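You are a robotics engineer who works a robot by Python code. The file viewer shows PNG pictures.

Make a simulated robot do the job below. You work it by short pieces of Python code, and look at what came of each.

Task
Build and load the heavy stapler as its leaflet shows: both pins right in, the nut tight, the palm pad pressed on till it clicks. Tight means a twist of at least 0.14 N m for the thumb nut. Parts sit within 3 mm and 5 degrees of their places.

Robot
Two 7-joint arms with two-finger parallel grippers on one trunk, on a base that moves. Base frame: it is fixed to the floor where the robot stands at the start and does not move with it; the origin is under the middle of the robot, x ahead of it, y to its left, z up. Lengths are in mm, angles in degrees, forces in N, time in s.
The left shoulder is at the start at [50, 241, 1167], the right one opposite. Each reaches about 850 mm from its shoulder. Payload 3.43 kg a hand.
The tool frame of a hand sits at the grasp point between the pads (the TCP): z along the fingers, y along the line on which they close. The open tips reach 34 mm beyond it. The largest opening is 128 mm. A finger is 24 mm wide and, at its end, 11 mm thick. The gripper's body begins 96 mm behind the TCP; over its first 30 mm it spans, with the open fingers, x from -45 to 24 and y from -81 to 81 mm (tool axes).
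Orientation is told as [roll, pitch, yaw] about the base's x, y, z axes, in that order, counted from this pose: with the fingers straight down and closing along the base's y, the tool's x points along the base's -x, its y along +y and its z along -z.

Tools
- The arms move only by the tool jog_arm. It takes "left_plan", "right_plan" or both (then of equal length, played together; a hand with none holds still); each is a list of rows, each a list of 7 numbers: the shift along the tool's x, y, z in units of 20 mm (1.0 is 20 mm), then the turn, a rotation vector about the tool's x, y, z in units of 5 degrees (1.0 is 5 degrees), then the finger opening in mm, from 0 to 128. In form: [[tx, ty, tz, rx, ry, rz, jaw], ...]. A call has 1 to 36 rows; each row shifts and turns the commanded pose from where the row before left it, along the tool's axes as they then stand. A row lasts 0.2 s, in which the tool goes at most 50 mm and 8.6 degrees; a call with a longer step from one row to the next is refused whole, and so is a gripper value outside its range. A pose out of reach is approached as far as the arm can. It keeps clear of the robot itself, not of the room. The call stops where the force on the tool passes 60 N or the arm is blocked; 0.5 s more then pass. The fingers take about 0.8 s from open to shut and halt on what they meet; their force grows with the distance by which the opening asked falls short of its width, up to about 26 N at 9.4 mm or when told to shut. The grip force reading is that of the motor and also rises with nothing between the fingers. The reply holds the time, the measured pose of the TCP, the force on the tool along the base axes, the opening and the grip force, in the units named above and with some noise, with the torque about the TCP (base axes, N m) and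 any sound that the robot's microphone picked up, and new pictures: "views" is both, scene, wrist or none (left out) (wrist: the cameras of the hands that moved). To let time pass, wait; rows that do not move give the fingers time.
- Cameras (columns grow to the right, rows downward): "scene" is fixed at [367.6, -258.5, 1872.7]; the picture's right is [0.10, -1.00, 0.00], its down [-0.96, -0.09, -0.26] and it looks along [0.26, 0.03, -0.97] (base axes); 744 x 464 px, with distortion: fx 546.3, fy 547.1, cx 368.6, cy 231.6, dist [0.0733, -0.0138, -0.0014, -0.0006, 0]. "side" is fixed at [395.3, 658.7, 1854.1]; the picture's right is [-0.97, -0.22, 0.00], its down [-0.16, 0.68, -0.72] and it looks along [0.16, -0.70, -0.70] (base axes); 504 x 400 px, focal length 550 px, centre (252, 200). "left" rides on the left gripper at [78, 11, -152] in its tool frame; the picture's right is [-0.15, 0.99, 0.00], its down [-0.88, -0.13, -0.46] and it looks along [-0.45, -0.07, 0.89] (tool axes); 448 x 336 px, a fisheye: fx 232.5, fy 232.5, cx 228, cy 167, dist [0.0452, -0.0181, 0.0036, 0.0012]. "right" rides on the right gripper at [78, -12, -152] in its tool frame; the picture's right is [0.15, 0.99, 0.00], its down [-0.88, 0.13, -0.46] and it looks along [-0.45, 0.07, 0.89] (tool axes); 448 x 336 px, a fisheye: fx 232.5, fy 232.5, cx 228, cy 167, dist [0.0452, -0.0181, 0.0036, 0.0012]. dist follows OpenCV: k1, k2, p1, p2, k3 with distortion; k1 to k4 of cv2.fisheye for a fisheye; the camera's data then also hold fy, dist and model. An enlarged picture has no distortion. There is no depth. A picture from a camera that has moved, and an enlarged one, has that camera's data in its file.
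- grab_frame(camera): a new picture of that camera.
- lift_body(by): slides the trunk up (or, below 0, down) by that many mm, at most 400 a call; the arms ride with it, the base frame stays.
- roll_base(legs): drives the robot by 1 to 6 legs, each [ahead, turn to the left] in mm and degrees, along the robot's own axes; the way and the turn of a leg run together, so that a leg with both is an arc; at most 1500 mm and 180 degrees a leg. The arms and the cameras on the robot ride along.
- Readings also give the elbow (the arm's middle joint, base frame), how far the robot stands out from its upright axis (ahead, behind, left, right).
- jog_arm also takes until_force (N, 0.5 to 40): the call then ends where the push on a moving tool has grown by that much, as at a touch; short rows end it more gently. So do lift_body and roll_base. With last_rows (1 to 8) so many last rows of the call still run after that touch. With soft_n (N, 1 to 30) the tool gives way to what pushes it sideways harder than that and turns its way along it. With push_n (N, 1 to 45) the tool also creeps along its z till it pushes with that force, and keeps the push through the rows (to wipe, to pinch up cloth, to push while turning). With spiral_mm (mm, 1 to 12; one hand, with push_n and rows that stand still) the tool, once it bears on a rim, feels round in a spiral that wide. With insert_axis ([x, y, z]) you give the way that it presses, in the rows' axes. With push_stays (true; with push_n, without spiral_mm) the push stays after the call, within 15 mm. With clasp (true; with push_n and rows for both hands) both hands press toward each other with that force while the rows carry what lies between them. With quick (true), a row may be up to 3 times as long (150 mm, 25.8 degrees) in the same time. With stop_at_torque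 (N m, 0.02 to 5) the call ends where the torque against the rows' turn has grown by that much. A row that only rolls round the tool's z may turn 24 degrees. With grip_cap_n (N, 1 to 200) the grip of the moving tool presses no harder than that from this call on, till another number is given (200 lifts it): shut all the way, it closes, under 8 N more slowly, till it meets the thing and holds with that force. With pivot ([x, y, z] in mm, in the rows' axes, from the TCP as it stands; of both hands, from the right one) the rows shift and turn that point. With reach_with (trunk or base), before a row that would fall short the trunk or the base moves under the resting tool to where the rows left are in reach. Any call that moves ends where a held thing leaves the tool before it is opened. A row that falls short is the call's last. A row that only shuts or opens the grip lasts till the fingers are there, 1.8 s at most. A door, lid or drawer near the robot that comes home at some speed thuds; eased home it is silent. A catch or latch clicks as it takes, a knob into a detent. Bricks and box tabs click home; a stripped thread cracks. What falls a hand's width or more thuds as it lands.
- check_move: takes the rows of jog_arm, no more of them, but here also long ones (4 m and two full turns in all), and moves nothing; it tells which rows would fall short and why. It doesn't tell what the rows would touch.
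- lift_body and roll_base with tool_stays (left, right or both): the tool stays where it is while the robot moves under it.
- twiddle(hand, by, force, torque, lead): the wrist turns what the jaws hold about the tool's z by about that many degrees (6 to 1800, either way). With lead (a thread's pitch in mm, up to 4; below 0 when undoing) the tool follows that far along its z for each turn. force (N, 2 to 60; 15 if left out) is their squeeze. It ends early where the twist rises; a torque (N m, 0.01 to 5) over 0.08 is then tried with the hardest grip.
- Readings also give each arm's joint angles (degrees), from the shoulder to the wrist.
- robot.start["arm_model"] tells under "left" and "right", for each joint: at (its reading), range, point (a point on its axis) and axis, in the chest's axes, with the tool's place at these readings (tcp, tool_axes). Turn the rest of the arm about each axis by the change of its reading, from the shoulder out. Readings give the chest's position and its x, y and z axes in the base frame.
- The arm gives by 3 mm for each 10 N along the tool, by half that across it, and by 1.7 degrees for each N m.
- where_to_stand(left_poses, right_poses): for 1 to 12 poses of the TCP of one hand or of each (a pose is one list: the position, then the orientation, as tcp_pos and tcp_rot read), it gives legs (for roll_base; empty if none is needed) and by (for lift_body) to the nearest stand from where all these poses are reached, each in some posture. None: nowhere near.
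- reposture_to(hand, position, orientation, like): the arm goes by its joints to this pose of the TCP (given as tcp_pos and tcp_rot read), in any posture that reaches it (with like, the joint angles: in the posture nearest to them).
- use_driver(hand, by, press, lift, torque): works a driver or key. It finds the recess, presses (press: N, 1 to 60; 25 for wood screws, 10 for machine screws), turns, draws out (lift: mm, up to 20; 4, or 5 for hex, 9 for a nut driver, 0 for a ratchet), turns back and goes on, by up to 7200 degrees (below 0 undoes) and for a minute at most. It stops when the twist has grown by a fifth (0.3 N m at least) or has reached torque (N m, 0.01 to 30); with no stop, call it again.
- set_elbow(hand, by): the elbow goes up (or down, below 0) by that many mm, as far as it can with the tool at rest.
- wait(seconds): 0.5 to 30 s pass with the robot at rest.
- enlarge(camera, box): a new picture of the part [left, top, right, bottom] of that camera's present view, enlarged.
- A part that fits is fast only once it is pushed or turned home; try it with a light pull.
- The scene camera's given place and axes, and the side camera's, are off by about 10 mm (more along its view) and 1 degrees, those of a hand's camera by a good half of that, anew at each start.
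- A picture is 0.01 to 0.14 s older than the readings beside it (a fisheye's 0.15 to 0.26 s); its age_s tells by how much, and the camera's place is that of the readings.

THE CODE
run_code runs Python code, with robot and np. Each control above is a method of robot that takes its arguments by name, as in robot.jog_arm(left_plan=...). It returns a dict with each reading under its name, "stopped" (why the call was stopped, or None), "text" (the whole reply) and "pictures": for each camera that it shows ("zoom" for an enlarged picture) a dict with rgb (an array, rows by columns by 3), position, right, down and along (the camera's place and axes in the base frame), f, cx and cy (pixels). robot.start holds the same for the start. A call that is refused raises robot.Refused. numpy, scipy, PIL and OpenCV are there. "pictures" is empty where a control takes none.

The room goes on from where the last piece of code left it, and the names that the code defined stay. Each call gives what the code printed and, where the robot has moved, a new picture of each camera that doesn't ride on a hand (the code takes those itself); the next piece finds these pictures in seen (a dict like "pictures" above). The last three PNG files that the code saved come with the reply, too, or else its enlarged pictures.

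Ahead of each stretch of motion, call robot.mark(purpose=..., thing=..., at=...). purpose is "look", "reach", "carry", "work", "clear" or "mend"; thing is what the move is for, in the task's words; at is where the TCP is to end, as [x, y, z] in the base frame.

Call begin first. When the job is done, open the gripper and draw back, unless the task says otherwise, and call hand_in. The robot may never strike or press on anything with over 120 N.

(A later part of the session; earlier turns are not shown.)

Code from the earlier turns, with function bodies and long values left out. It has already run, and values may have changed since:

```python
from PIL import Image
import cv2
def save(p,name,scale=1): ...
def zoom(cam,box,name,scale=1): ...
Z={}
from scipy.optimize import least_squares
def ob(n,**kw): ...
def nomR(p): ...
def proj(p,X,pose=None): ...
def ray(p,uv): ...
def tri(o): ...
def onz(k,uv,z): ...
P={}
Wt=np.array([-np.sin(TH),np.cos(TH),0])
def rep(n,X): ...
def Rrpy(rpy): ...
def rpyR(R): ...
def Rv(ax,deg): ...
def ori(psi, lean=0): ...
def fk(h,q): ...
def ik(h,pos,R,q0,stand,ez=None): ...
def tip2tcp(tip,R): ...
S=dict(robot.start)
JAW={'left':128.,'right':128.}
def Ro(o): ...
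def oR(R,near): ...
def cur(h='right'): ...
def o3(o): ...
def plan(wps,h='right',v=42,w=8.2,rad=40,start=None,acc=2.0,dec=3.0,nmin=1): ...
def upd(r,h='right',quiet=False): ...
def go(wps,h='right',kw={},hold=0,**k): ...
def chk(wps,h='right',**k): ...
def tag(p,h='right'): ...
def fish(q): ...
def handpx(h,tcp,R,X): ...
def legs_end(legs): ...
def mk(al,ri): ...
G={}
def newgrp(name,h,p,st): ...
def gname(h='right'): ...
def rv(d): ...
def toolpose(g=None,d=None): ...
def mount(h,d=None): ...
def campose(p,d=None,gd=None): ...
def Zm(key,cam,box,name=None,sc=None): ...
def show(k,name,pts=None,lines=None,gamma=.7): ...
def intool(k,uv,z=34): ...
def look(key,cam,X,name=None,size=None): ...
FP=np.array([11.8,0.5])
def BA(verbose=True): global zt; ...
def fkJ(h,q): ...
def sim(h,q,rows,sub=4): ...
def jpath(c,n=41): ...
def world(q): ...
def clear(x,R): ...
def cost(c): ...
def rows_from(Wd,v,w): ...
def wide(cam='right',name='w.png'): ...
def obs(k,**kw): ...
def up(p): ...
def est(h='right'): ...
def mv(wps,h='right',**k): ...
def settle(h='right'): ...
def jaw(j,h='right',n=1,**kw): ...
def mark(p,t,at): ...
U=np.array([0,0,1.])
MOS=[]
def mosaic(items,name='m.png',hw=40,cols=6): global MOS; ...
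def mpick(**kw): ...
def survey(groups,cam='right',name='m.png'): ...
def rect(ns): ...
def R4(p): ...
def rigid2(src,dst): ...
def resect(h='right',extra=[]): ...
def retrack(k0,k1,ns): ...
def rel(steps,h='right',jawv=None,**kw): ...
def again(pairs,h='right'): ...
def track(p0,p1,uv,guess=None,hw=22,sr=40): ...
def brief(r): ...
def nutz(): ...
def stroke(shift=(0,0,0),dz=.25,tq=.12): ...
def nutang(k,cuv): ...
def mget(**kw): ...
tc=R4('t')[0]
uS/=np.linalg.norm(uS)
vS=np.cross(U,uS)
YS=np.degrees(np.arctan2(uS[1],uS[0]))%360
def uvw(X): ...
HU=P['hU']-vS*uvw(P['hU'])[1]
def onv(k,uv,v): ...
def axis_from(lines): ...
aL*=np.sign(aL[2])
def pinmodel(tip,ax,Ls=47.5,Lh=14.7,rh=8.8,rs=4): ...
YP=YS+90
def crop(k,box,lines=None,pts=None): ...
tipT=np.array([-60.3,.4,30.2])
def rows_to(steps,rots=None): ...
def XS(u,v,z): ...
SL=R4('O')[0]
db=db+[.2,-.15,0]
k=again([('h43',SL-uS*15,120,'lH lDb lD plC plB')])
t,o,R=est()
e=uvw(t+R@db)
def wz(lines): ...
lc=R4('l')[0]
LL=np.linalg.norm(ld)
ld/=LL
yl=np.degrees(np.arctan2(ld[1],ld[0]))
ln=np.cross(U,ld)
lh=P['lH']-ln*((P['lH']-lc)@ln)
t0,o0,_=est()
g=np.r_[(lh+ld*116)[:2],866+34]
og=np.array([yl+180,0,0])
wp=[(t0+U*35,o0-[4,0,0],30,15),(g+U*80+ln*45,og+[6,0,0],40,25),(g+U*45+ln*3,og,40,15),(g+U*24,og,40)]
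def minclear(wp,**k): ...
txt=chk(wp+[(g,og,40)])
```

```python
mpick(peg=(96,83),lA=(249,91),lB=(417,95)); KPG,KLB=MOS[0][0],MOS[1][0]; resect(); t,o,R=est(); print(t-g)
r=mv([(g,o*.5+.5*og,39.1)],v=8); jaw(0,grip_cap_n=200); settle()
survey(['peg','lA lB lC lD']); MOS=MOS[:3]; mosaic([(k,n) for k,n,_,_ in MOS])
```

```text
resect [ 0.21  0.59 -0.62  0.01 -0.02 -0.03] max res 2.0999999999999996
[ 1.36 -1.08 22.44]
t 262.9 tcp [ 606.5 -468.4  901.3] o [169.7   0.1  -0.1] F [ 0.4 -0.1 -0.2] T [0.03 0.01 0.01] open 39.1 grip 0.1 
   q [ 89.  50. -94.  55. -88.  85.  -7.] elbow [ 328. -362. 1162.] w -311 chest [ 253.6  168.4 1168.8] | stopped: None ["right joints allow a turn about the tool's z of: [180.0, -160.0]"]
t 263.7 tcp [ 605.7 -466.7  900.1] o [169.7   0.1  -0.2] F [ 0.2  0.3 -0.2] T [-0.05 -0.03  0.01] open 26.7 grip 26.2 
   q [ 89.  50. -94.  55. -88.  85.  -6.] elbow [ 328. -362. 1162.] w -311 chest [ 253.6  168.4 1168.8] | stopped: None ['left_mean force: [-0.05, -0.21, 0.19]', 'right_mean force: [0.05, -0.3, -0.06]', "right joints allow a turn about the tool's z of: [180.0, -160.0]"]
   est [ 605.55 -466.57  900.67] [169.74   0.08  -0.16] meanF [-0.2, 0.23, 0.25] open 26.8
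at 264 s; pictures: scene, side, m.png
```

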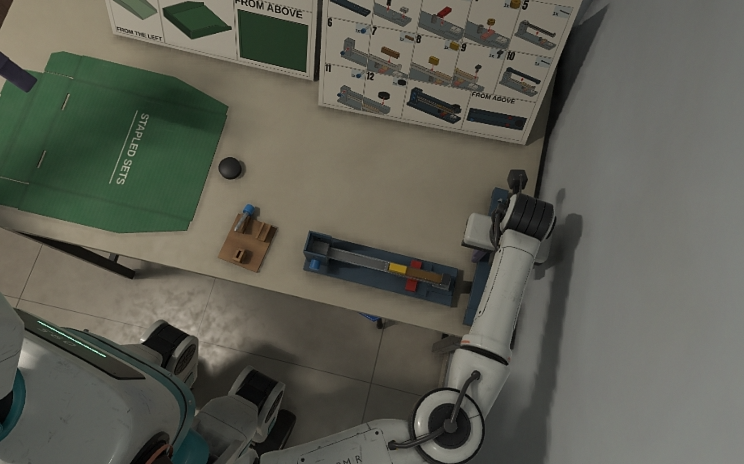

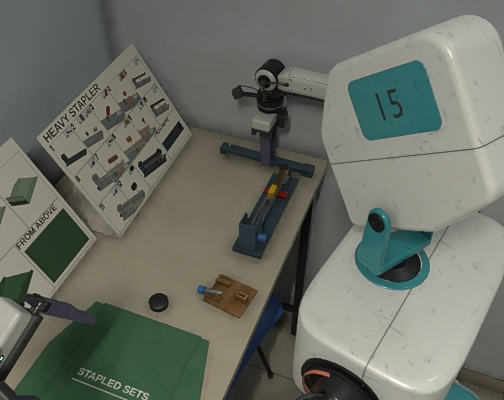

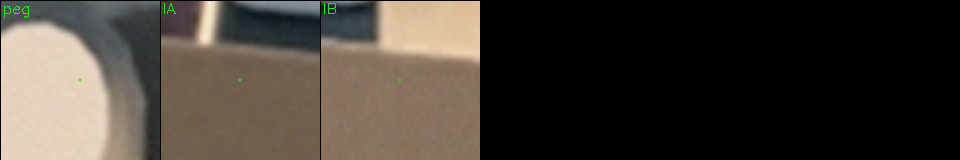

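```python
mg=mget(peg=(38,107)); KPG2=mg[0][1]; PEGUV=mg[0][2]
resect(extra=[(P[n],k,uv) for n,k,uv in mg]); t0,o0,Rl=est()
IL={n:Rl.T@(P[n]-t0) for n in 'lA lB lC lD lH peg'.split()}; IL['h']=Rl.T@(lh-t0); print(IL['h'],IL['peg'])
op=o0+[YS-360-yl,0,0]; seat=HU-Ro(op)@IL['h']; tp=seat+U*(956.7+9-922.7); print(op,seat,tp)
mark('carry','lever',seat)
mv([(t0+U*45+ln*4,None,None)],v=16); settle()
print(S['right_torque']); t,o,R=est(); look('h45','right',t+R@IL['peg']); look('d29','side',t+R@IL['lH'])
P['qp']=t+R@IL['peg'];P['qh']=t+R@IL['lH'];P['qd']=t+R@IL['lD']; mosaic([('h45','qp'),('d29','qh'),('d29','qd')],hw=50,cols=3)
```

```text
resect [ 0.61 -1.27  0.14 -0.   -0.01 -0.02] max res 0.15000000000000002
[-114.88    0.12   25.23] [114.27   0.19  11.54]
[81.13  0.08 -0.16] [ 569.03 -273.25  963.54] [ 569.03 -273.25 1006.54]
t 265.7 tcp [ 607.1 -464.8  945.1] o [169.7   0.2  -0.1] F [ 0.3 -0.4 -2.5] T [0.01 0.05 0.01] open 26.8 grip 26.1 
   q [ 93.  50. -94.  56. -88.  90.  -6.] elbow [ 324. -362. 1180.] w -311 chest [ 253.8  168.1 1168.8] | stopped: None ["right joints allow a turn about the tool's z of: [170.0, -160.0]"]
   est [ 606.69 -464.4   945.05] [169.74   0.07  -0.06] meanF [-0.45, -0.11, -2.56] open 26.8
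[0.01, 0.01, 0.0]
at 266 s; pictures: scene, side, m.png
```

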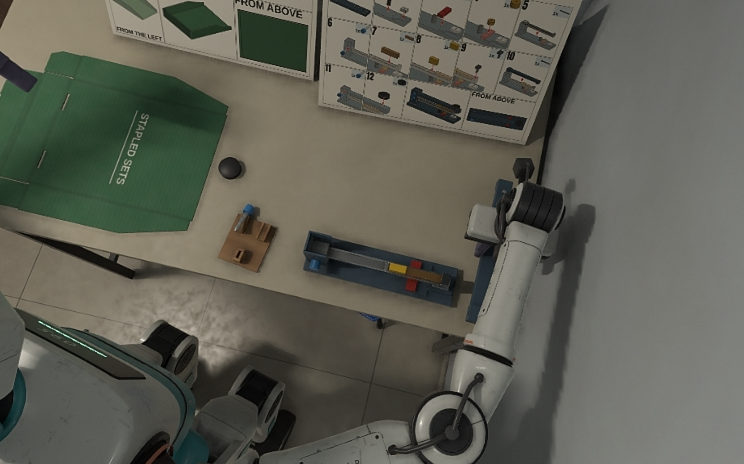

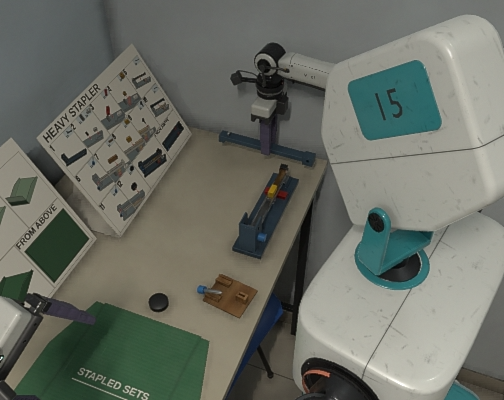

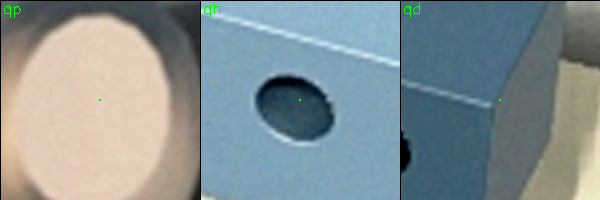

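```python
t1,o1,_=est()
wp=[(np.r_[(t1*.85+tp*.15)[:2],tp[2]+16],o1-[6,0,0],None,30),(tp+U*18,op+[3,0,0],None,12),(tp,op,None)]
txt=chk(wp+[(seat,op,None)]); print(txt,minclear(wp))
if txt[0].startswith('every'):
    mv(wp,v=32,dec=4); settle(); t,o,R=est()
    look('s19','scene',tc+uS*20); look('d30','side',tc+U*10); look('h46','right',t+R@IL['peg'])
    pts=[t+R@IL[n] for n in 'lA lB lC lD'.split()]
    Image.fromarray(np.hstack([cv2.resize(x,None,fx=1.5,fy=1.5,interpolation=cv2.INTER_CUBIC) for x in (crop('s19',[300,140,680,560],None,pts),crop('d30',[340,190,700,610],None,pts))])).save('a.png'); wide()
```

```text
('every row is in reach', 16) [23, 32, 48, 63, 79, 96, 113, 120, 125, 131, 139, 149, 158, 161, 160]
t 269.7 tcp [ 569.  -274.  1006.6] o [81.   0.3 -0.2] F [ 0.4 -0.5 -2.8] T [ 0.02  0.04 -0.05] open 26.8 grip 26.1 
   q [104.  56. -94. 101. -81.  96. 122.] elbow [ 285. -374. 1208.] w -329 chest [ 253.4  167.7 1167.6] | stopped: None ["right joints allow a turn about the tool's z of: [50.0, -290.0]"]
   est [ 569.45 -272.99 1006.63] [80.98  0.3  -0.22] meanF [0.13, -0.46, -3.02] open 26.8
at 270 s; pictures: scene, side, a.png, w.png
```

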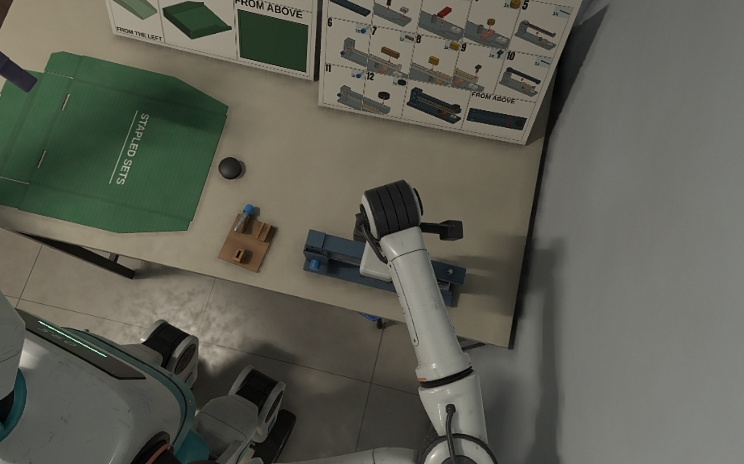

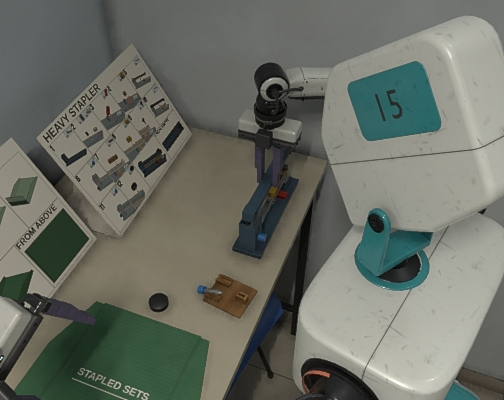

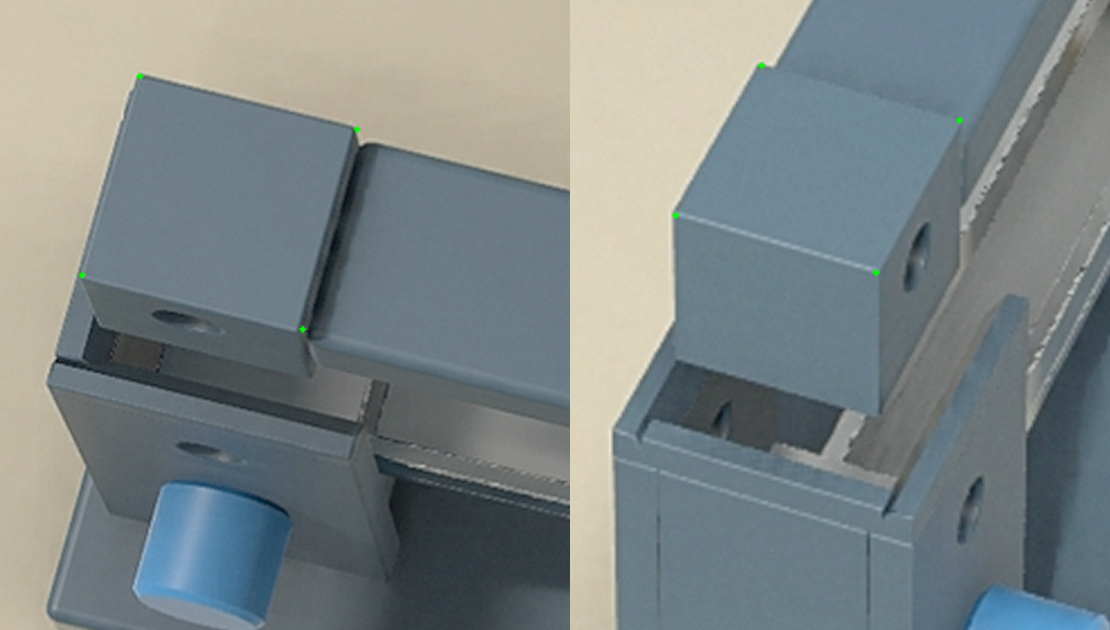

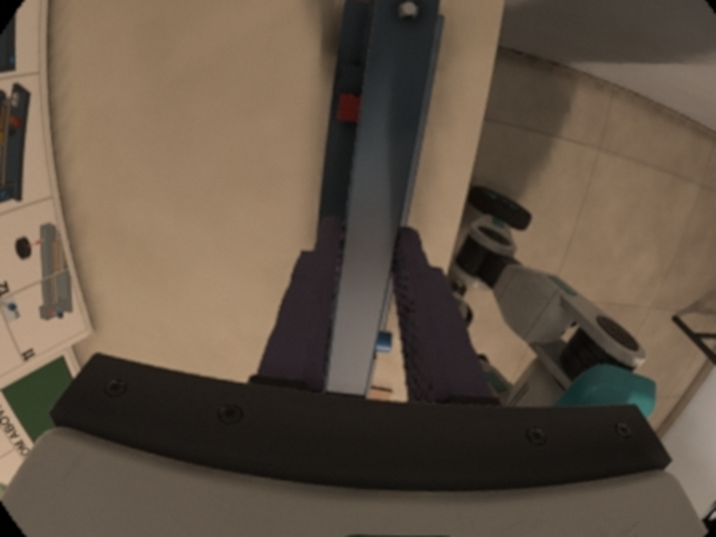

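```python
e=uvw(t+R@IL['h']); ep=uvw(t+R@IL['peg']); print(e,ep,[uvw(x) for x in pts[2:]])
yawc=-np.degrees((ep[1]-e[1])/229); pit=np.degrees((ep[2]-e[2]-13.4)/229); print(yawc,pit)
d=uS*(.5-e[0])-vS*(e[1]+ep[1])/2
r=upd(robot.jog_arm(right_plan=rows_to([d/2-U*2,d/2-U*3]+[-U*4]*8+[-U*2]*2+[-U*1]*7,[U*yawc*.5]*2),until_force=6)); settle(); t,o,R=est()
print(uvw(t+R@IL['h']),uvw(t+R@IL['peg']))
look('s20','scene',tc+uS*20); look('d31','side',tc+U*10); look('s21','scene',XS(215,0,940));look('d32','side',XS(215,0,930))
pts=[t+R@IL[n] for n in 'lA lB lC lD peg'.split()]
Image.fromarray(np.hstack([cv2.resize(x,None,fx=1.5,fy=1.5,interpolation=cv2.INTER_CUBIC) for x in (crop('s20',[300,140,680,560],None,pts),crop('d31',[340,240,700,660],None,pts))])).save('a.png')
Image.fromarray(np.hstack([crop('s21',[300,100,900,600],None,pts),crop('d32',[250,150,800,650],None,pts)])).save('b.png')
```

```text
[ -0.63   0.67 982.  ] [228.59   0.06 994.49] [array([-13.65, -12.37, 991.37]), array([-13.56,  13.73, 991.16])]
0.1535210399870293 -0.225295393279721
t 274.5 tcp [ 567.8 -273.9  962.4] o [81.   0.2 -0.1] F [ 0.   0.1 -2. ] T [ 0.   -0.02  0.01] open 26.8 grip 26.4 
   q [ 99.  57. -96. 103. -85.  91. 122.] elbow [ 286. -372. 1193.] w -327 chest [ 253.4  167.7 1167.6] | stopped: stopped in row 19 (right hand): the force on the tool changed by as much as was asked; the commanded pose now lies on the row's line, as far along as the tool got ["right joints allow a turn about the tool's z of: [50.0, -290.0]", "stopped in row 19 (right hand): the force on the tool changed by as much as was asked; the commanded pose now lies on the row's line, as far along as the tool got"]
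   est [ 568.41 -274.87  963.76] [81.12  0.16  0.01] meanF [-0.19, -0.05, -2.59] open 26.8
[  1.44  -0.26 938.85] [230.63  -0.34 951.9 ]
at 275 s; pictures: scene, side, a.png, b.png
```

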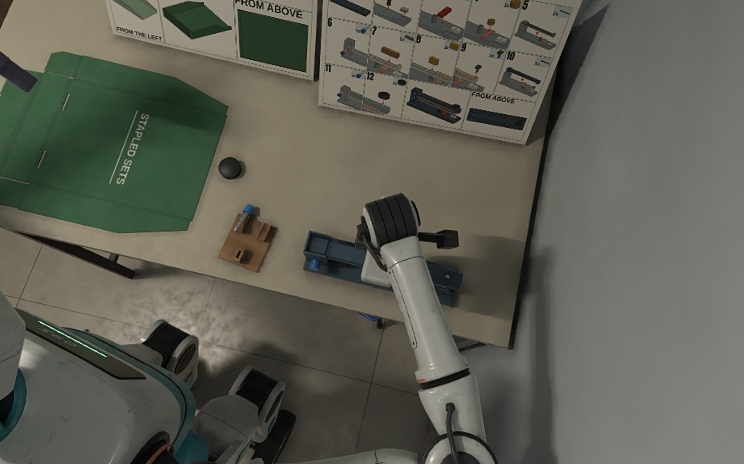

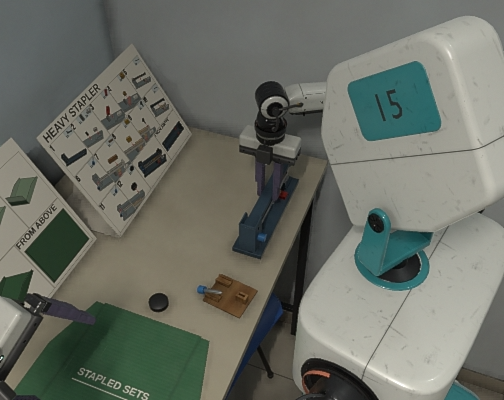

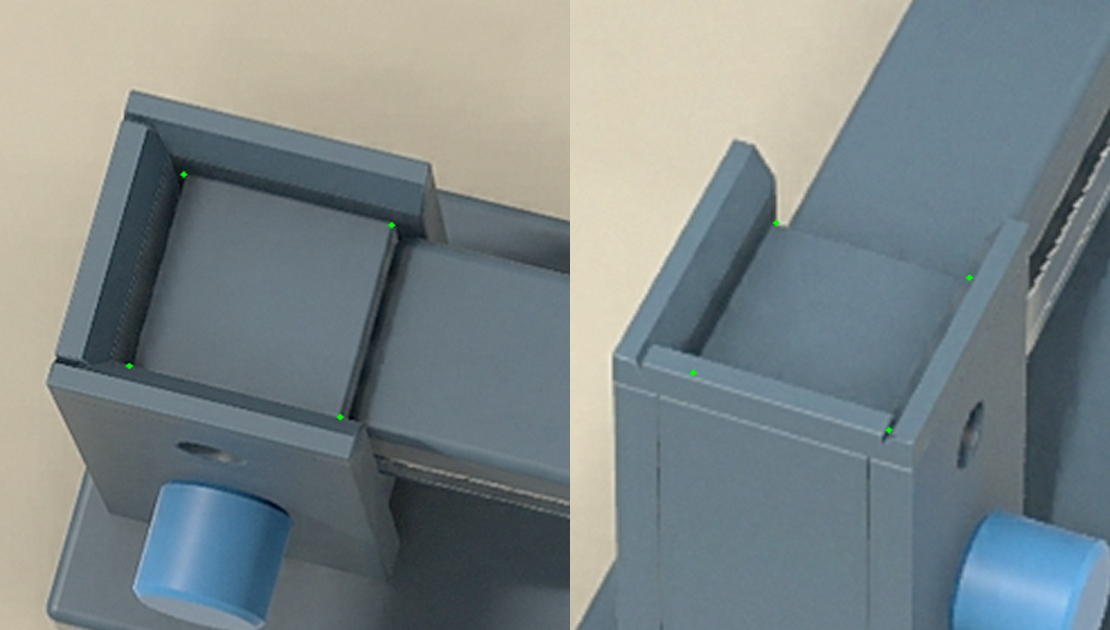

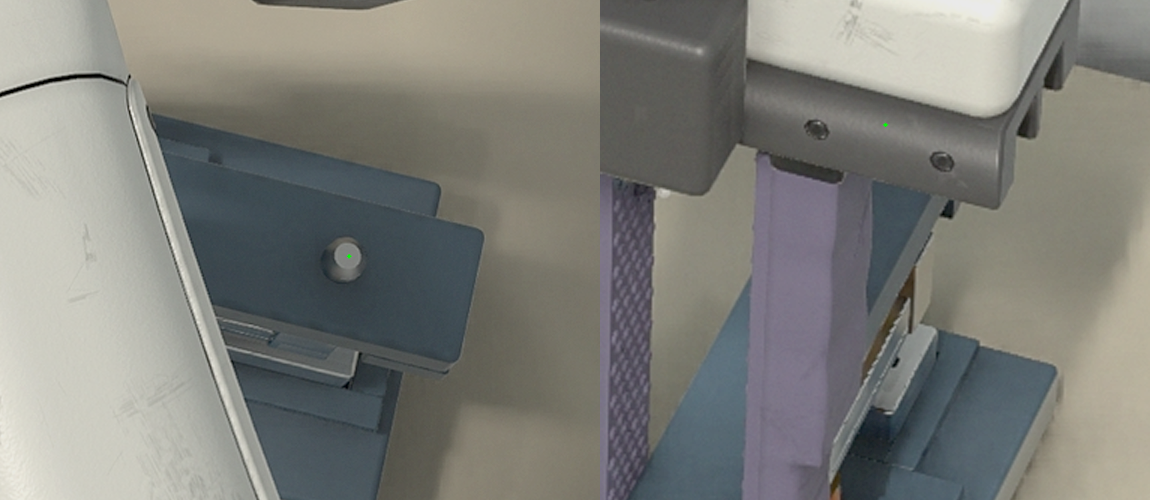

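```python
rel([-uS*.9,-U*.6]); settle()
look('s22','scene',tc+uS*20); look('s23','scene',XS(215,0,940))
uv,cc=track(Z['s21'],Z['s23'],(647,356),hw=22,sr=12); print(uvw(onz('s23',uv,951.6)),uvw(onz('s21',(647,356),951.9)),cc)
uv,cc=track(Z['s20'],Z['s22'],(556,330),hw=14,sr=12); print(np.array(uv)-(556,330),cc)
```

```text
t 275.6 tcp [ 568.7 -273.1  963.3] o [81.1  0.2  0. ] F [ 0.3 -1.8 -0.5] T [ 0.13 -0.05 -0.02] open 26.8 grip 26.4 
   q [ 99.  57. -96. 103. -85.  91. 122.] elbow [ 284. -375. 1190.] w -330 chest [ 253.4  167.7 1167.7] | stopped: None ["right joints allow a turn about the tool's z of: [50.0, -290.0]"]
   est [ 569.04 -272.41  963.29] [81.04  0.2  -0.03] meanF [0.15, -1.72, -0.93] open 26.8
[228.4   -0.24 951.6 ] [230.22  -0.39 951.9 ] 0.9906245
[-11.07   3.8 ] 0.9984609
at 276 s; pictures: scene, side, 559_zoom.png, 560_zoom.png
```

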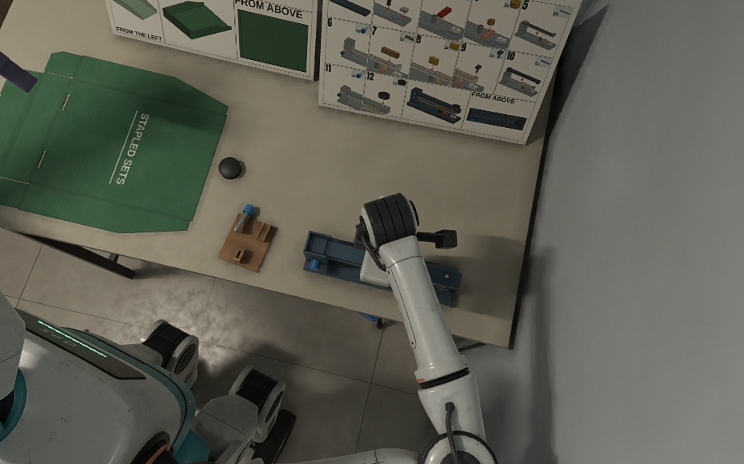

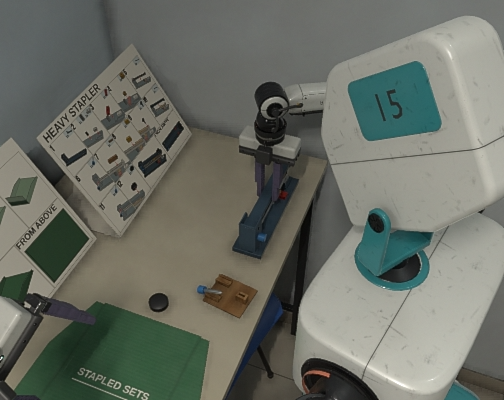

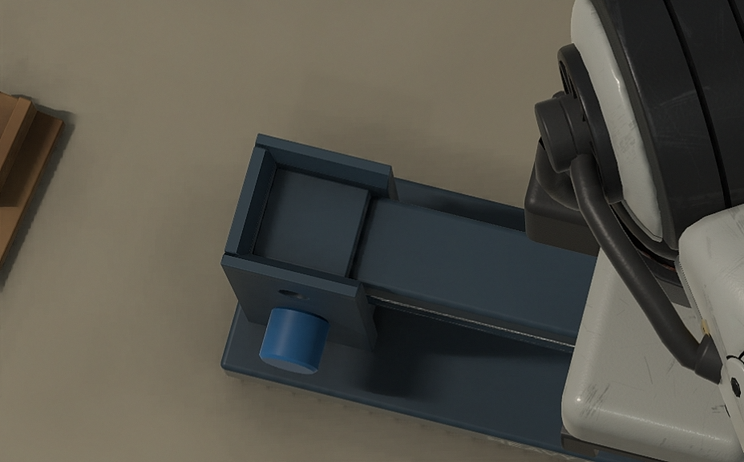

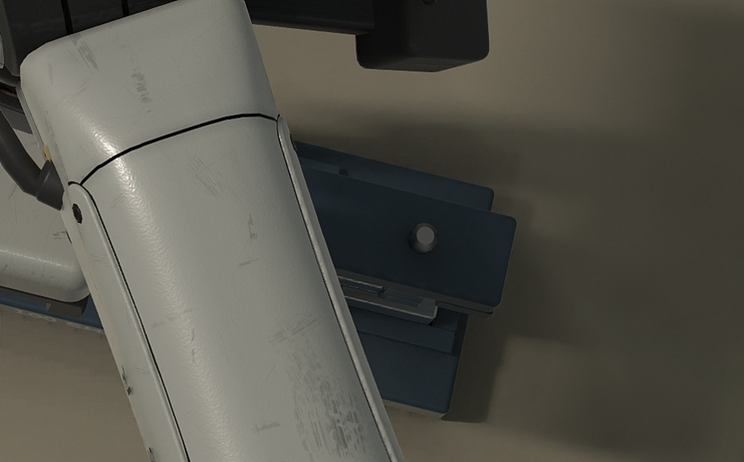

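```python
og=np.array([164.1,24.4,0]); Rg=Ro(og); ax=-Rg[:,0]
g=tip2tcp(P['pLt']-ax*(47.5+13.8)+Rg[:,2]*3,Rg); print(g,(g+Rg@[11.8,0,34])[2])
t0,o0,_=est()
wp=[(t0+U*55,[o0[0]+4,1,0],38,25),(g+U*100,og+[-5,-2,0],30,35),(g+U*28,og,28)]
txt=chk(wp+[(g,og,28)]); print(txt)
if txt[0].startswith('every'):
    mark('clear','lever',t0+U*50); jaw(38)
    mark('reach','upper pin',g); r=mv(wp,dec=4); settle(); print(g+U*28)
    look('h47','right',P['pLt']-ax*35,None,100); show('h47','a.png',[P['bA'],P['bD']],lines=pinmodel(P['pLt'],aL))
    look('d33','side',P['pLt']-ax*45+U*15); t,o,R=est()
    for i,(sx,sy) in enumerate([(1,1),(-1,1),(-1,-1)]): P['f%d'%i]=t+R@[sx*FP[0],sy*(S['right_opening']/2+FP[1]),34]
    mosaic([('h47','pLt'),('h47','bA'),('d33','pLt'),('d33','f0'),('d33','f1'),('d33','f2')])
```

```text
[678.43 -19.06 896.39] 860.5566892795933
('every row is in reach', 15)
t 276.9 tcp [ 568.6 -271.7  961.9] o [81.  -0.  -0.3] F [ 0.1 -0.1  0.1] T [0.01 0.   0.01] open 37.7 grip 0.0 
   q [ 99.  57. -96. 102. -85.  91. 122.] elbow [ 288. -372. 1194.] w -326 chest [ 253.3  167.9 1167.6] | stopped: None ['left_mean force: [-0.2, 0.07, 0.17]', 'right_mean force: [0.25, -1.15, 0.82]', "right joints allow a turn about the tool's z of: [50.0, -290.0]"]
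t 280.3 tcp [677.5 -22.9 926.9] o [164.6  24.3   0.2] F [-0.5 -0.4  0. ] T [ 0.   -0.01  0.  ] open 28.6 grip 0.1 
   q [ 88.   2. -92.  53. -72. 104.  47.] elbow [ 501. -180. 1158.] w -106 chest [ 253.5  168.  1167. ] | stopped: None ["right joints allow a turn about the tool's z of: [130.0, -220.0]"]
   est [677.79 -22.94 927.46] [164.49  24.25   0.25] meanF [0.15, 0.1, 0.1] open 28.6
[678.43 -19.06 924.39]
at 281 s; pictures: scene, side, a.png, m.png
```

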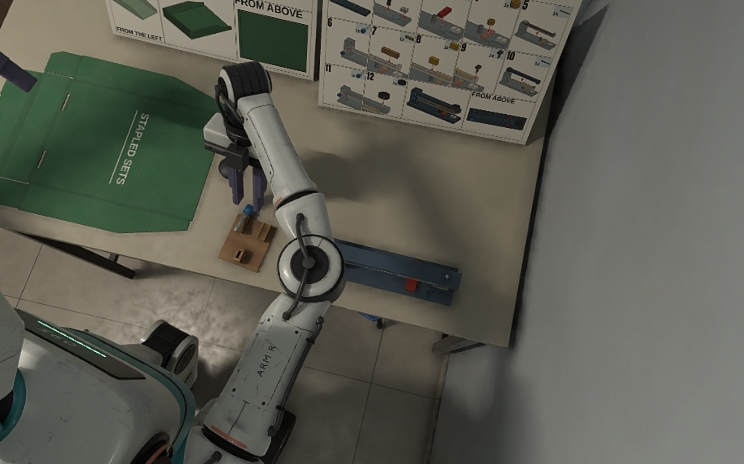

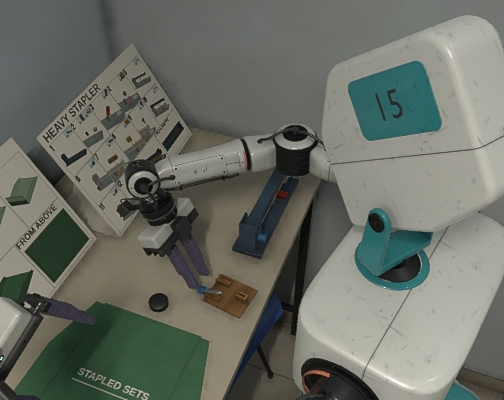

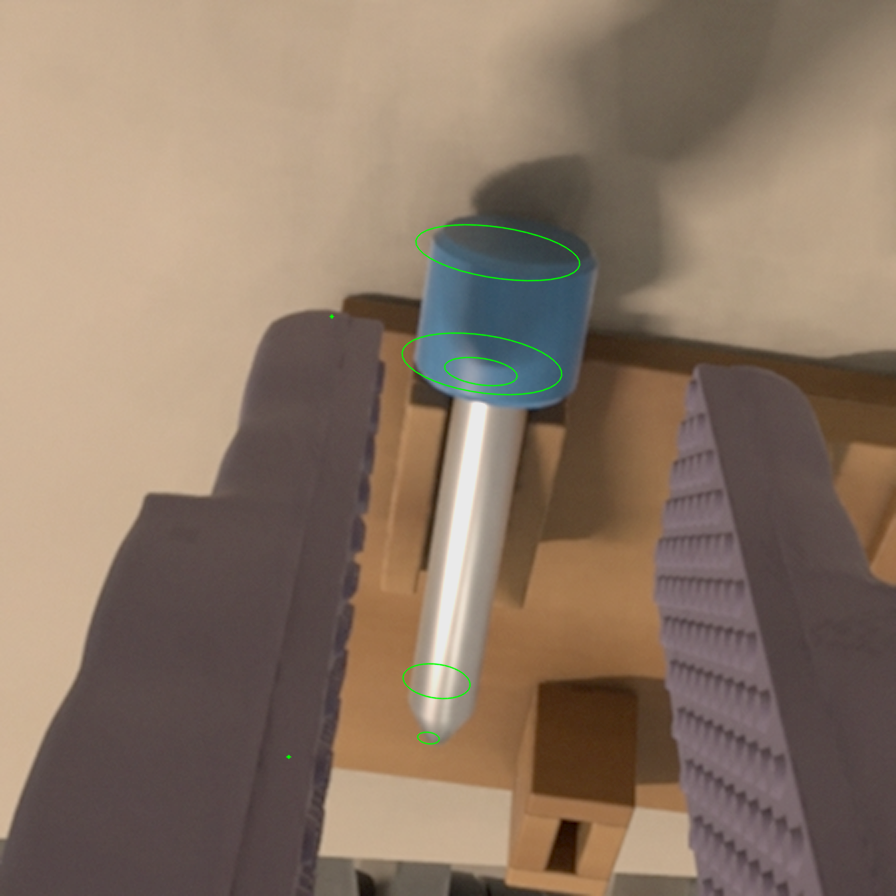

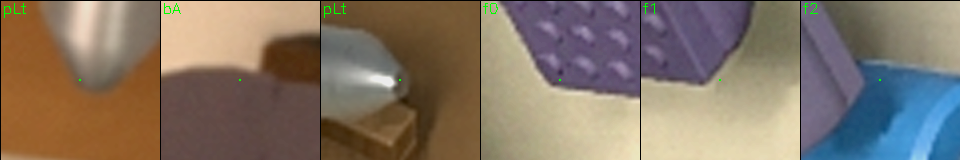

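```python
FT={'f0':(1,1),'f1':(-1,1),'f2':(-1,-1)}
def resect2(mg):
    gn=gname()
    def f(d):
        dd=np.r_[d,0,0,0]; t,R=toolpose(gn,dd); r=[d/1.0]
        for n,k,uv in mg:
            if n in FT: r.append((proj(Z[k],t+R@[FT[n][0]*FP[0],FT[n][1]*(S['right_opening']/2+FP[1]),34])-uv)/1.2)
            else: r.append((proj(Z[k],P[n],campose(Z[k],None,dd))-uv)/2)
        return np.concatenate(r)
    s=least_squares(f,np.zeros(3)); G[gn]['d']=np.r_[s.x,0,0,0]; print('resect2',s.x,np.abs(s.fun[3:]).max().round(1))
resect2(mget(pLt=(97,86))[:1]+mget(f0=(553,87),f1=(709,87),f2=(865,87))); t,o,R=est(); print(t-g)
om=(o+og)/2
mv([(g+U*17,om,28,6),(g+U*.3,om,28)],v=4,kw=dict(until_force=3)); settle()
look('h48','right',P['pLt']-ax*35,None,100); look('d34','side',P['pLt']-ax*45); t,o,R=est()
for i,(sx,sy) in enumerate([(1,1),(-1,1),(-1,-1)]): P['f%d'%i]=t+R@[sx*FP[0],sy*(S['right_opening']/2+FP[1]),34]
mosaic([('h48','pLt'),('d34','f0'),('d34','f1'),('d34','f2')]); print(R.T@(P['pLt']-t),P['f0'])
```

```text
resect2 [ 0.73  0.93 -0.01] 1.7
[ 0.09 -2.95 31.05]
t 283.2 tcp [678.3 -17.3 896.5] o [164.5  24.2   0.2] F [-0.4 -0.7  1.4] T [-0.06  0.05  0.04] open 28.9 grip 0.3 
   q [ 85.   1. -93.  52. -74. 101.  46.] elbow [ 502. -176. 1140.] w -101 chest [ 253.3  168.1 1167. ] | stopped: None ["right joints allow a turn about the tool's z of: [130.0, -220.0]"]
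   est [678.46 -17.18 896.69] [164.34  24.38  -0.02] meanF [-0.76, -0.32, 2.41] open 28.9
[-60.75   1.52  31.06] [671.11 -31.04 860.88]
at 284 s; pictures: scene, side, m.png
```

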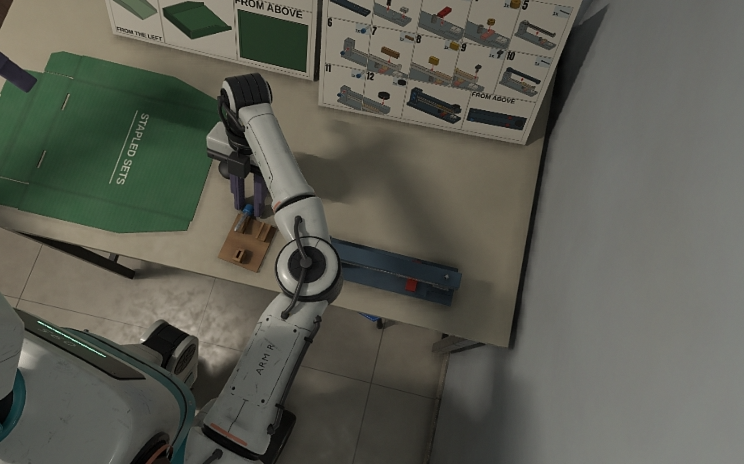

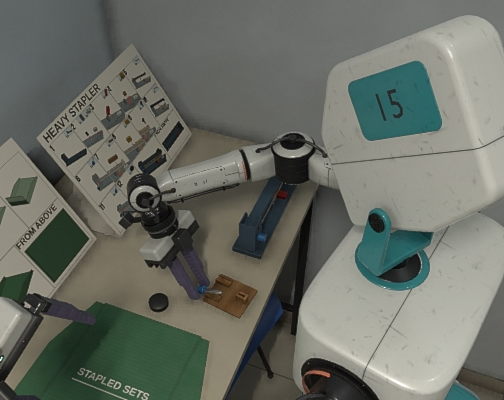

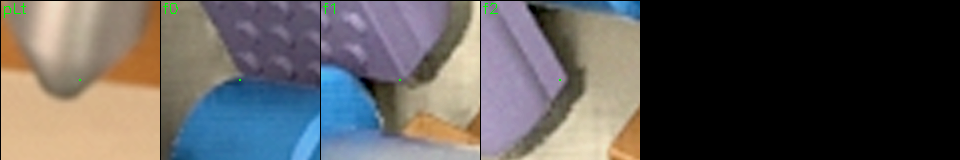

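```python
resect2(mget(pLt=(66,90),f1=(406,82),f2=(567,82))); t,o,R=est(); q=R.T@(P['pLt']-t); print(q)
d=U*.9+R[:,1]*q[1]*.6+Ro([o[0],0,0])[:,0]*np.clip(q[0]+61,0,1)
upd(robot.jog_arm(right_plan=rows_to([d])+[[0]*7])); JAW['right']=0; settle()
t0,o0,R=est(); look('h49','right',t0+R@(tipT+[35,0,0]),None,100)
uv,cc=track(Z['h34'],Z['h49'],(433,735),hw=20,sr=30); print(np.array(uv)-(433,735),cc,intool('h49',uv,30.5),intool('h34',(433,735),30.2))
op=np.array([YP-.4,0,0]); hov=P['hU']-vS*9-Ro(op)@[-61,.3,30.6]
wp=[(t0+U*40,o0,None,18),(np.r_[(t0*.8+hov*.2)[:2],1015],None,None,40),(hov+U*48-vS*8,op-[8,0,0],None,25),(hov,op,None)]
txt=chk(wp+[(hov+vS*58,op,None)]); print(txt)
if txt[0].startswith('every') and 15<S['right_opening']<19:
    mark('carry','upper pin',hov); mv(wp,dec=5); settle(); print(hov)
    t,o,R=est(); look('h50','right',t+R@(tipT+[12,0,0]),None,100); look('d35','side',t+R@(tipT+[15,0,0]))
    Image.fromarray(np.hstack([crop('h50',[300,0,700,800]),crop('d35',[300,0,800,800])])).save('a.png')
```

```text
resect2 [-0.41 -0.54 -0.84] 0.5
[-60.87   0.89  30.19]
t 284.6 tcp [678.4 -17.2 896.4] o [164.3  24.3  -0.1] F [0.2 0.3 0.1] T [0.01 0.   0.  ] open 16.8 grip 26.6 
   q [ 85.   1. -93.  52. -74. 101.  46.] elbow [ 501. -176. 1140.] w -102 chest [ 253.5  168.1 1167. ] | stopped: None ["right joints allow a turn about the tool's z of: [130.0, -220.0]"]
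   est [678.47 -17.09 896.69] [164.34  24.38  -0.03] meanF [0.05, -0.04, 0.0] open 16.8
[ -0.72 -14.2 ] 0.7684755 [-57.77   0.39  30.5 ] [-59.44   0.69  30.2 ]
('every row is in reach', 28)
t 291.4 tcp [ 497.  -144.9  967.5] o [350.7  -0.2  -0.2] F [ 0.2 -0.8 -0.3] T [0.   0.06 0.  ] open 16.9 grip 25.5 
   q [  96.   55.  -89.  129.  -83.   93. -118.] elbow [ 297. -372. 1191.] w -326 chest [ 253.5  168.1 1166.8] | stopped: None ["right joints allow a turn about the tool's z of: [290.0, -50.0]"]
   est [ 497.74 -144.61  967.45] [350.77  -0.16  -0.13] meanF [-0.3, 0.1, -0.35] open 16.9
[ 497.68 -145.68  969.06]
at 292 s; pictures: scene, side, a.png
```

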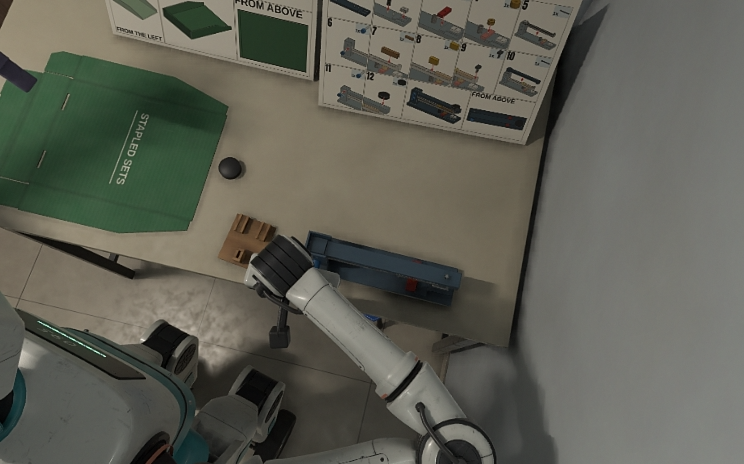

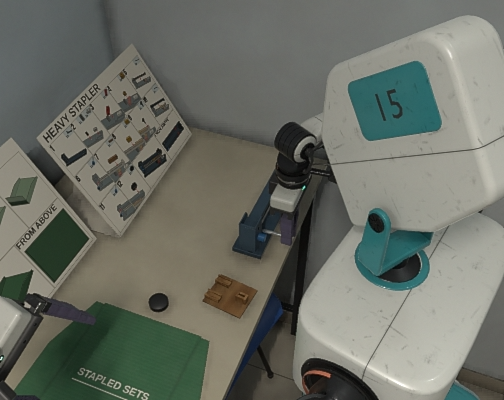

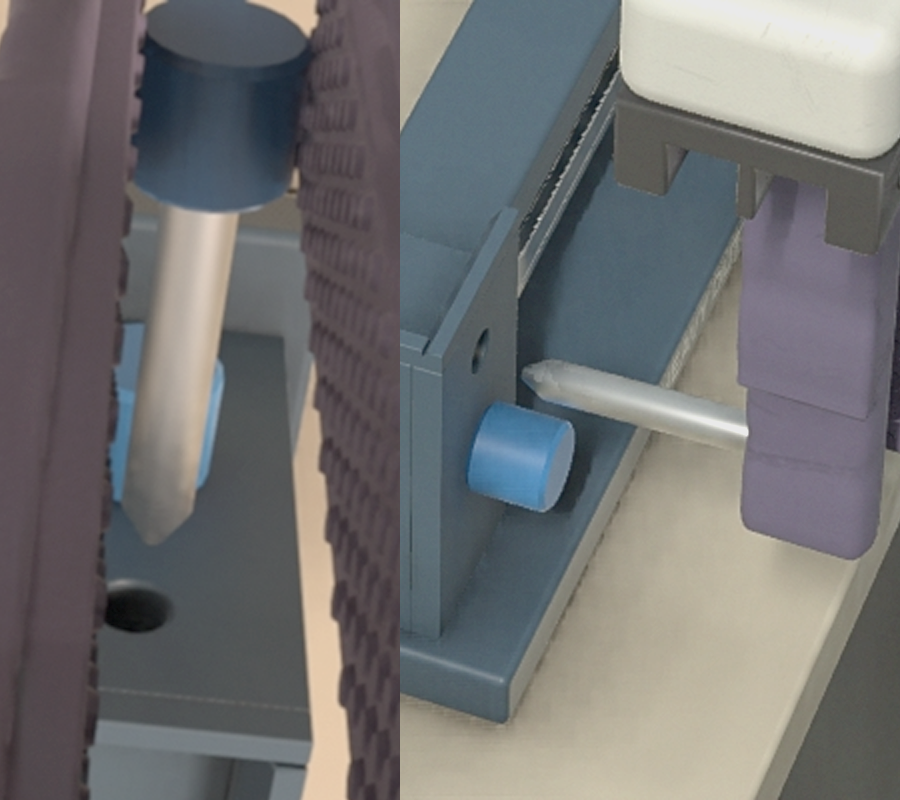

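```python
obs('h50',hU=(436,605),tD=(613,741)); resect(); t,o,R=est()
tip=tri(dict(h50=(451,539),d35=(424,373))); ho=tri(dict(h50=(436,605),d35=(380,351))); print('tip',uvw(tip),'hole',uvw(ho),'in hand',R.T@(tip-t))
a,s=axis_from(dict(h50=((497,220),(461,500)),d35=((462,380),(640,428)))); a*=np.sign(a@vS); print(np.degrees([a@uS,a[2]]),o)
e=uvw(ho)-uvw(tip); d=uS*e[0]*.9+U*(e[2]*.9-.1)
assert np.linalg.norm(d)<3
mark('work','upper pin',t+d+vS*56); ts=t.copy()
upd(robot.jog_arm(right_plan=rows_to([d/2+vS*1.2]*2+[vS*2]*7+[vS*3.5]*9+[vS*1.5]*8),until_force=7)); settle()
t,o,R=est(); print(uvw(t)-uvw(ts))
look('h51','right',P['hU'],None,100); look('d36','side',P['hU'])
Image.fromarray(np.hstack([crop('h51',[250,100,650,800]),crop('d36',[200,50,850,750])])).save('a.png')
```

```text
resect [ 0.41 -0.85  0.36 -0.02 -0.01 -0.  ] max res 2.25
tip [ -1.17 -28.87 937.1 ] hole [ -0.41 -19.96 938.35] in hand [-60.74   0.87  30.57]
[-1.23 -0.49] [350.77  -0.14  -0.11]
t 296.8 tcp [ 544.9 -154.4  968.7] o [350.6  -0.1  -0.1] F [-1.1 -0.3 -3.6] T [0.02 0.1  0.01] open 16.9 grip 25.7 
   q [  96.   49.  -90.  118.  -84.   92. -123.] elbow [ 327. -359. 1191.] w -308 chest [ 253.   167.8 1166.9] | stopped: stopped in row 22 (right hand): the force on the tool changed by as much as was asked; the commanded pose now lies on the row's line, as far along as the tool got ["right joints allow a turn about the tool's z of: [300.0, -50.0]", "stopped in row 22 (right hand): the force on the tool changed by as much as was asked; the commanded pose now lies on the row's line, as far along as the tool got"]
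   est [ 545.44 -154.07  969.01] [350.57  -0.08  -0.17] meanF [-0.43, 0.1, -3.82] open 16.9
[ 1.2  48.06  1.19]
at 297 s; pictures: scene, side, a.png
```

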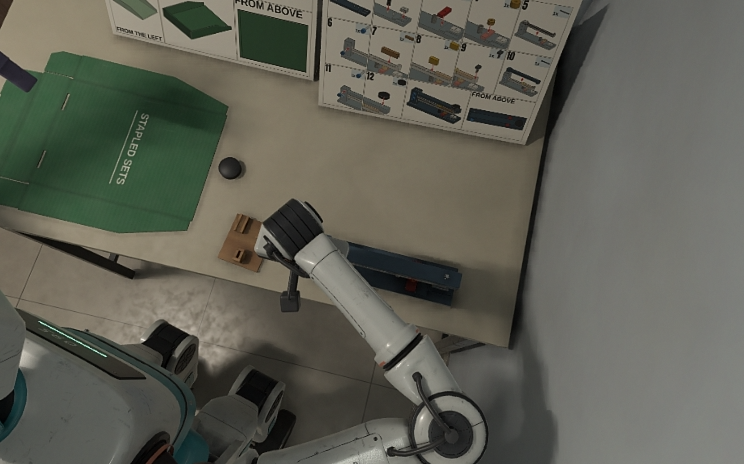

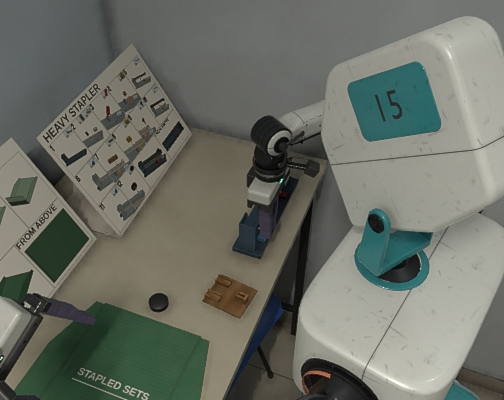

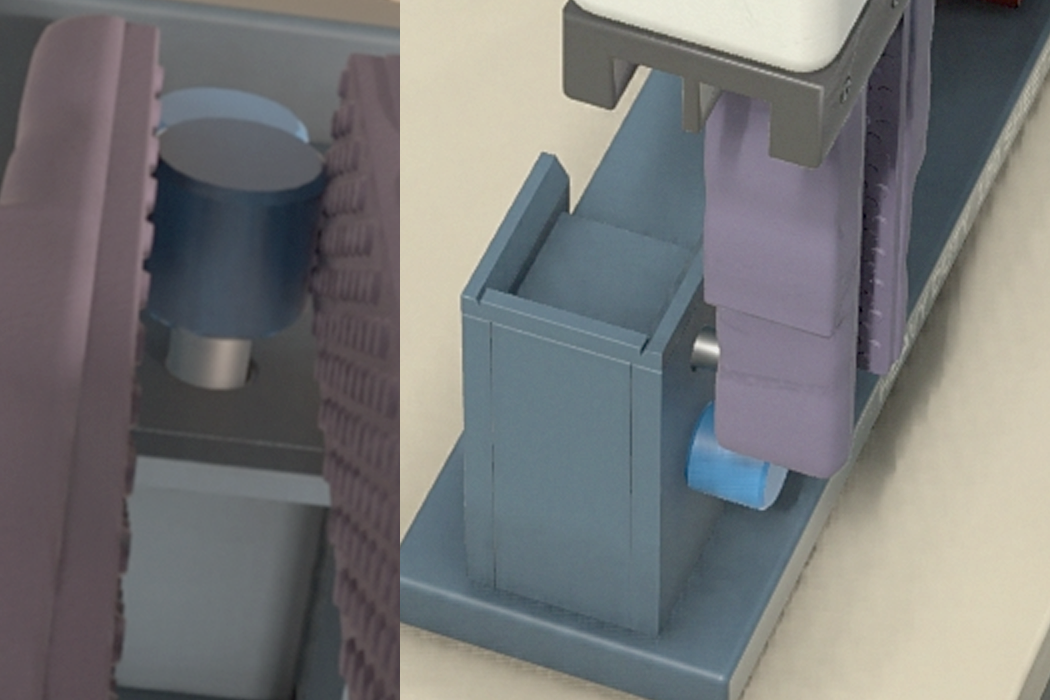

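```python
upd(robot.jog_arm(right_plan=rows_to([-U*1.0-uS*.2])+[[0]*7]*2))
upd(robot.jog_arm(right_plan=rows_to([vS*1.2]*10),until_force=10)); settle()
t,o,R=est(); print(uvw(t)-uvw(ts))
look('h52','right',P['hU'],None,100); look('l7','left',HU)
Image.fromarray(np.hstack([crop('h52',[250,100,650,800]),crop('l7',[200,50,850,750])])).save('a.png')
```

```text
t 297.9 tcp [ 544.9 -154.4  968.7] o [350.6  -0.1  -0.1] F [ 0.2  0.3 -2.9] T [ 0.01  0.01 -0.01] open 16.9 grip 26.2 
   q [  96.   49.  -90.  118.  -84.   92. -123.] elbow [ 327. -359. 1191.] w -308 chest [ 253.   167.8 1166.9] | stopped: None ['left_mean force: [0.01, -0.36, 0.37]', 'right_mean force: [-0.51, 0.0, -3.75]', "right joints allow a turn about the tool's z of: [290.0, -50.0]"]
t 300.1 tcp [ 551.7 -154.5  967.9] o [350.7  -0.4  -0.2] F [-6.8  1.1  0.4] T [ 0.05  0.09 -0.01] open 16.9 grip 26.7 
   q [  96.   48.  -90.  116.  -84.   92. -124.] elbow [ 333. -357. 1192.] w -306 chest [ 252.2  168.3 1167.3] | stopped: None ["right joints allow a turn about the tool's z of: [300.0, -40.0]"]
   est [ 553.04 -154.15  968.33] [350.7   -0.43  -0.17] meanF [-6.88, 1.41, 0.66] open 16.9
[ 0.12 55.58  0.51]
at 301 s; pictures: scene, side, a.png
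```

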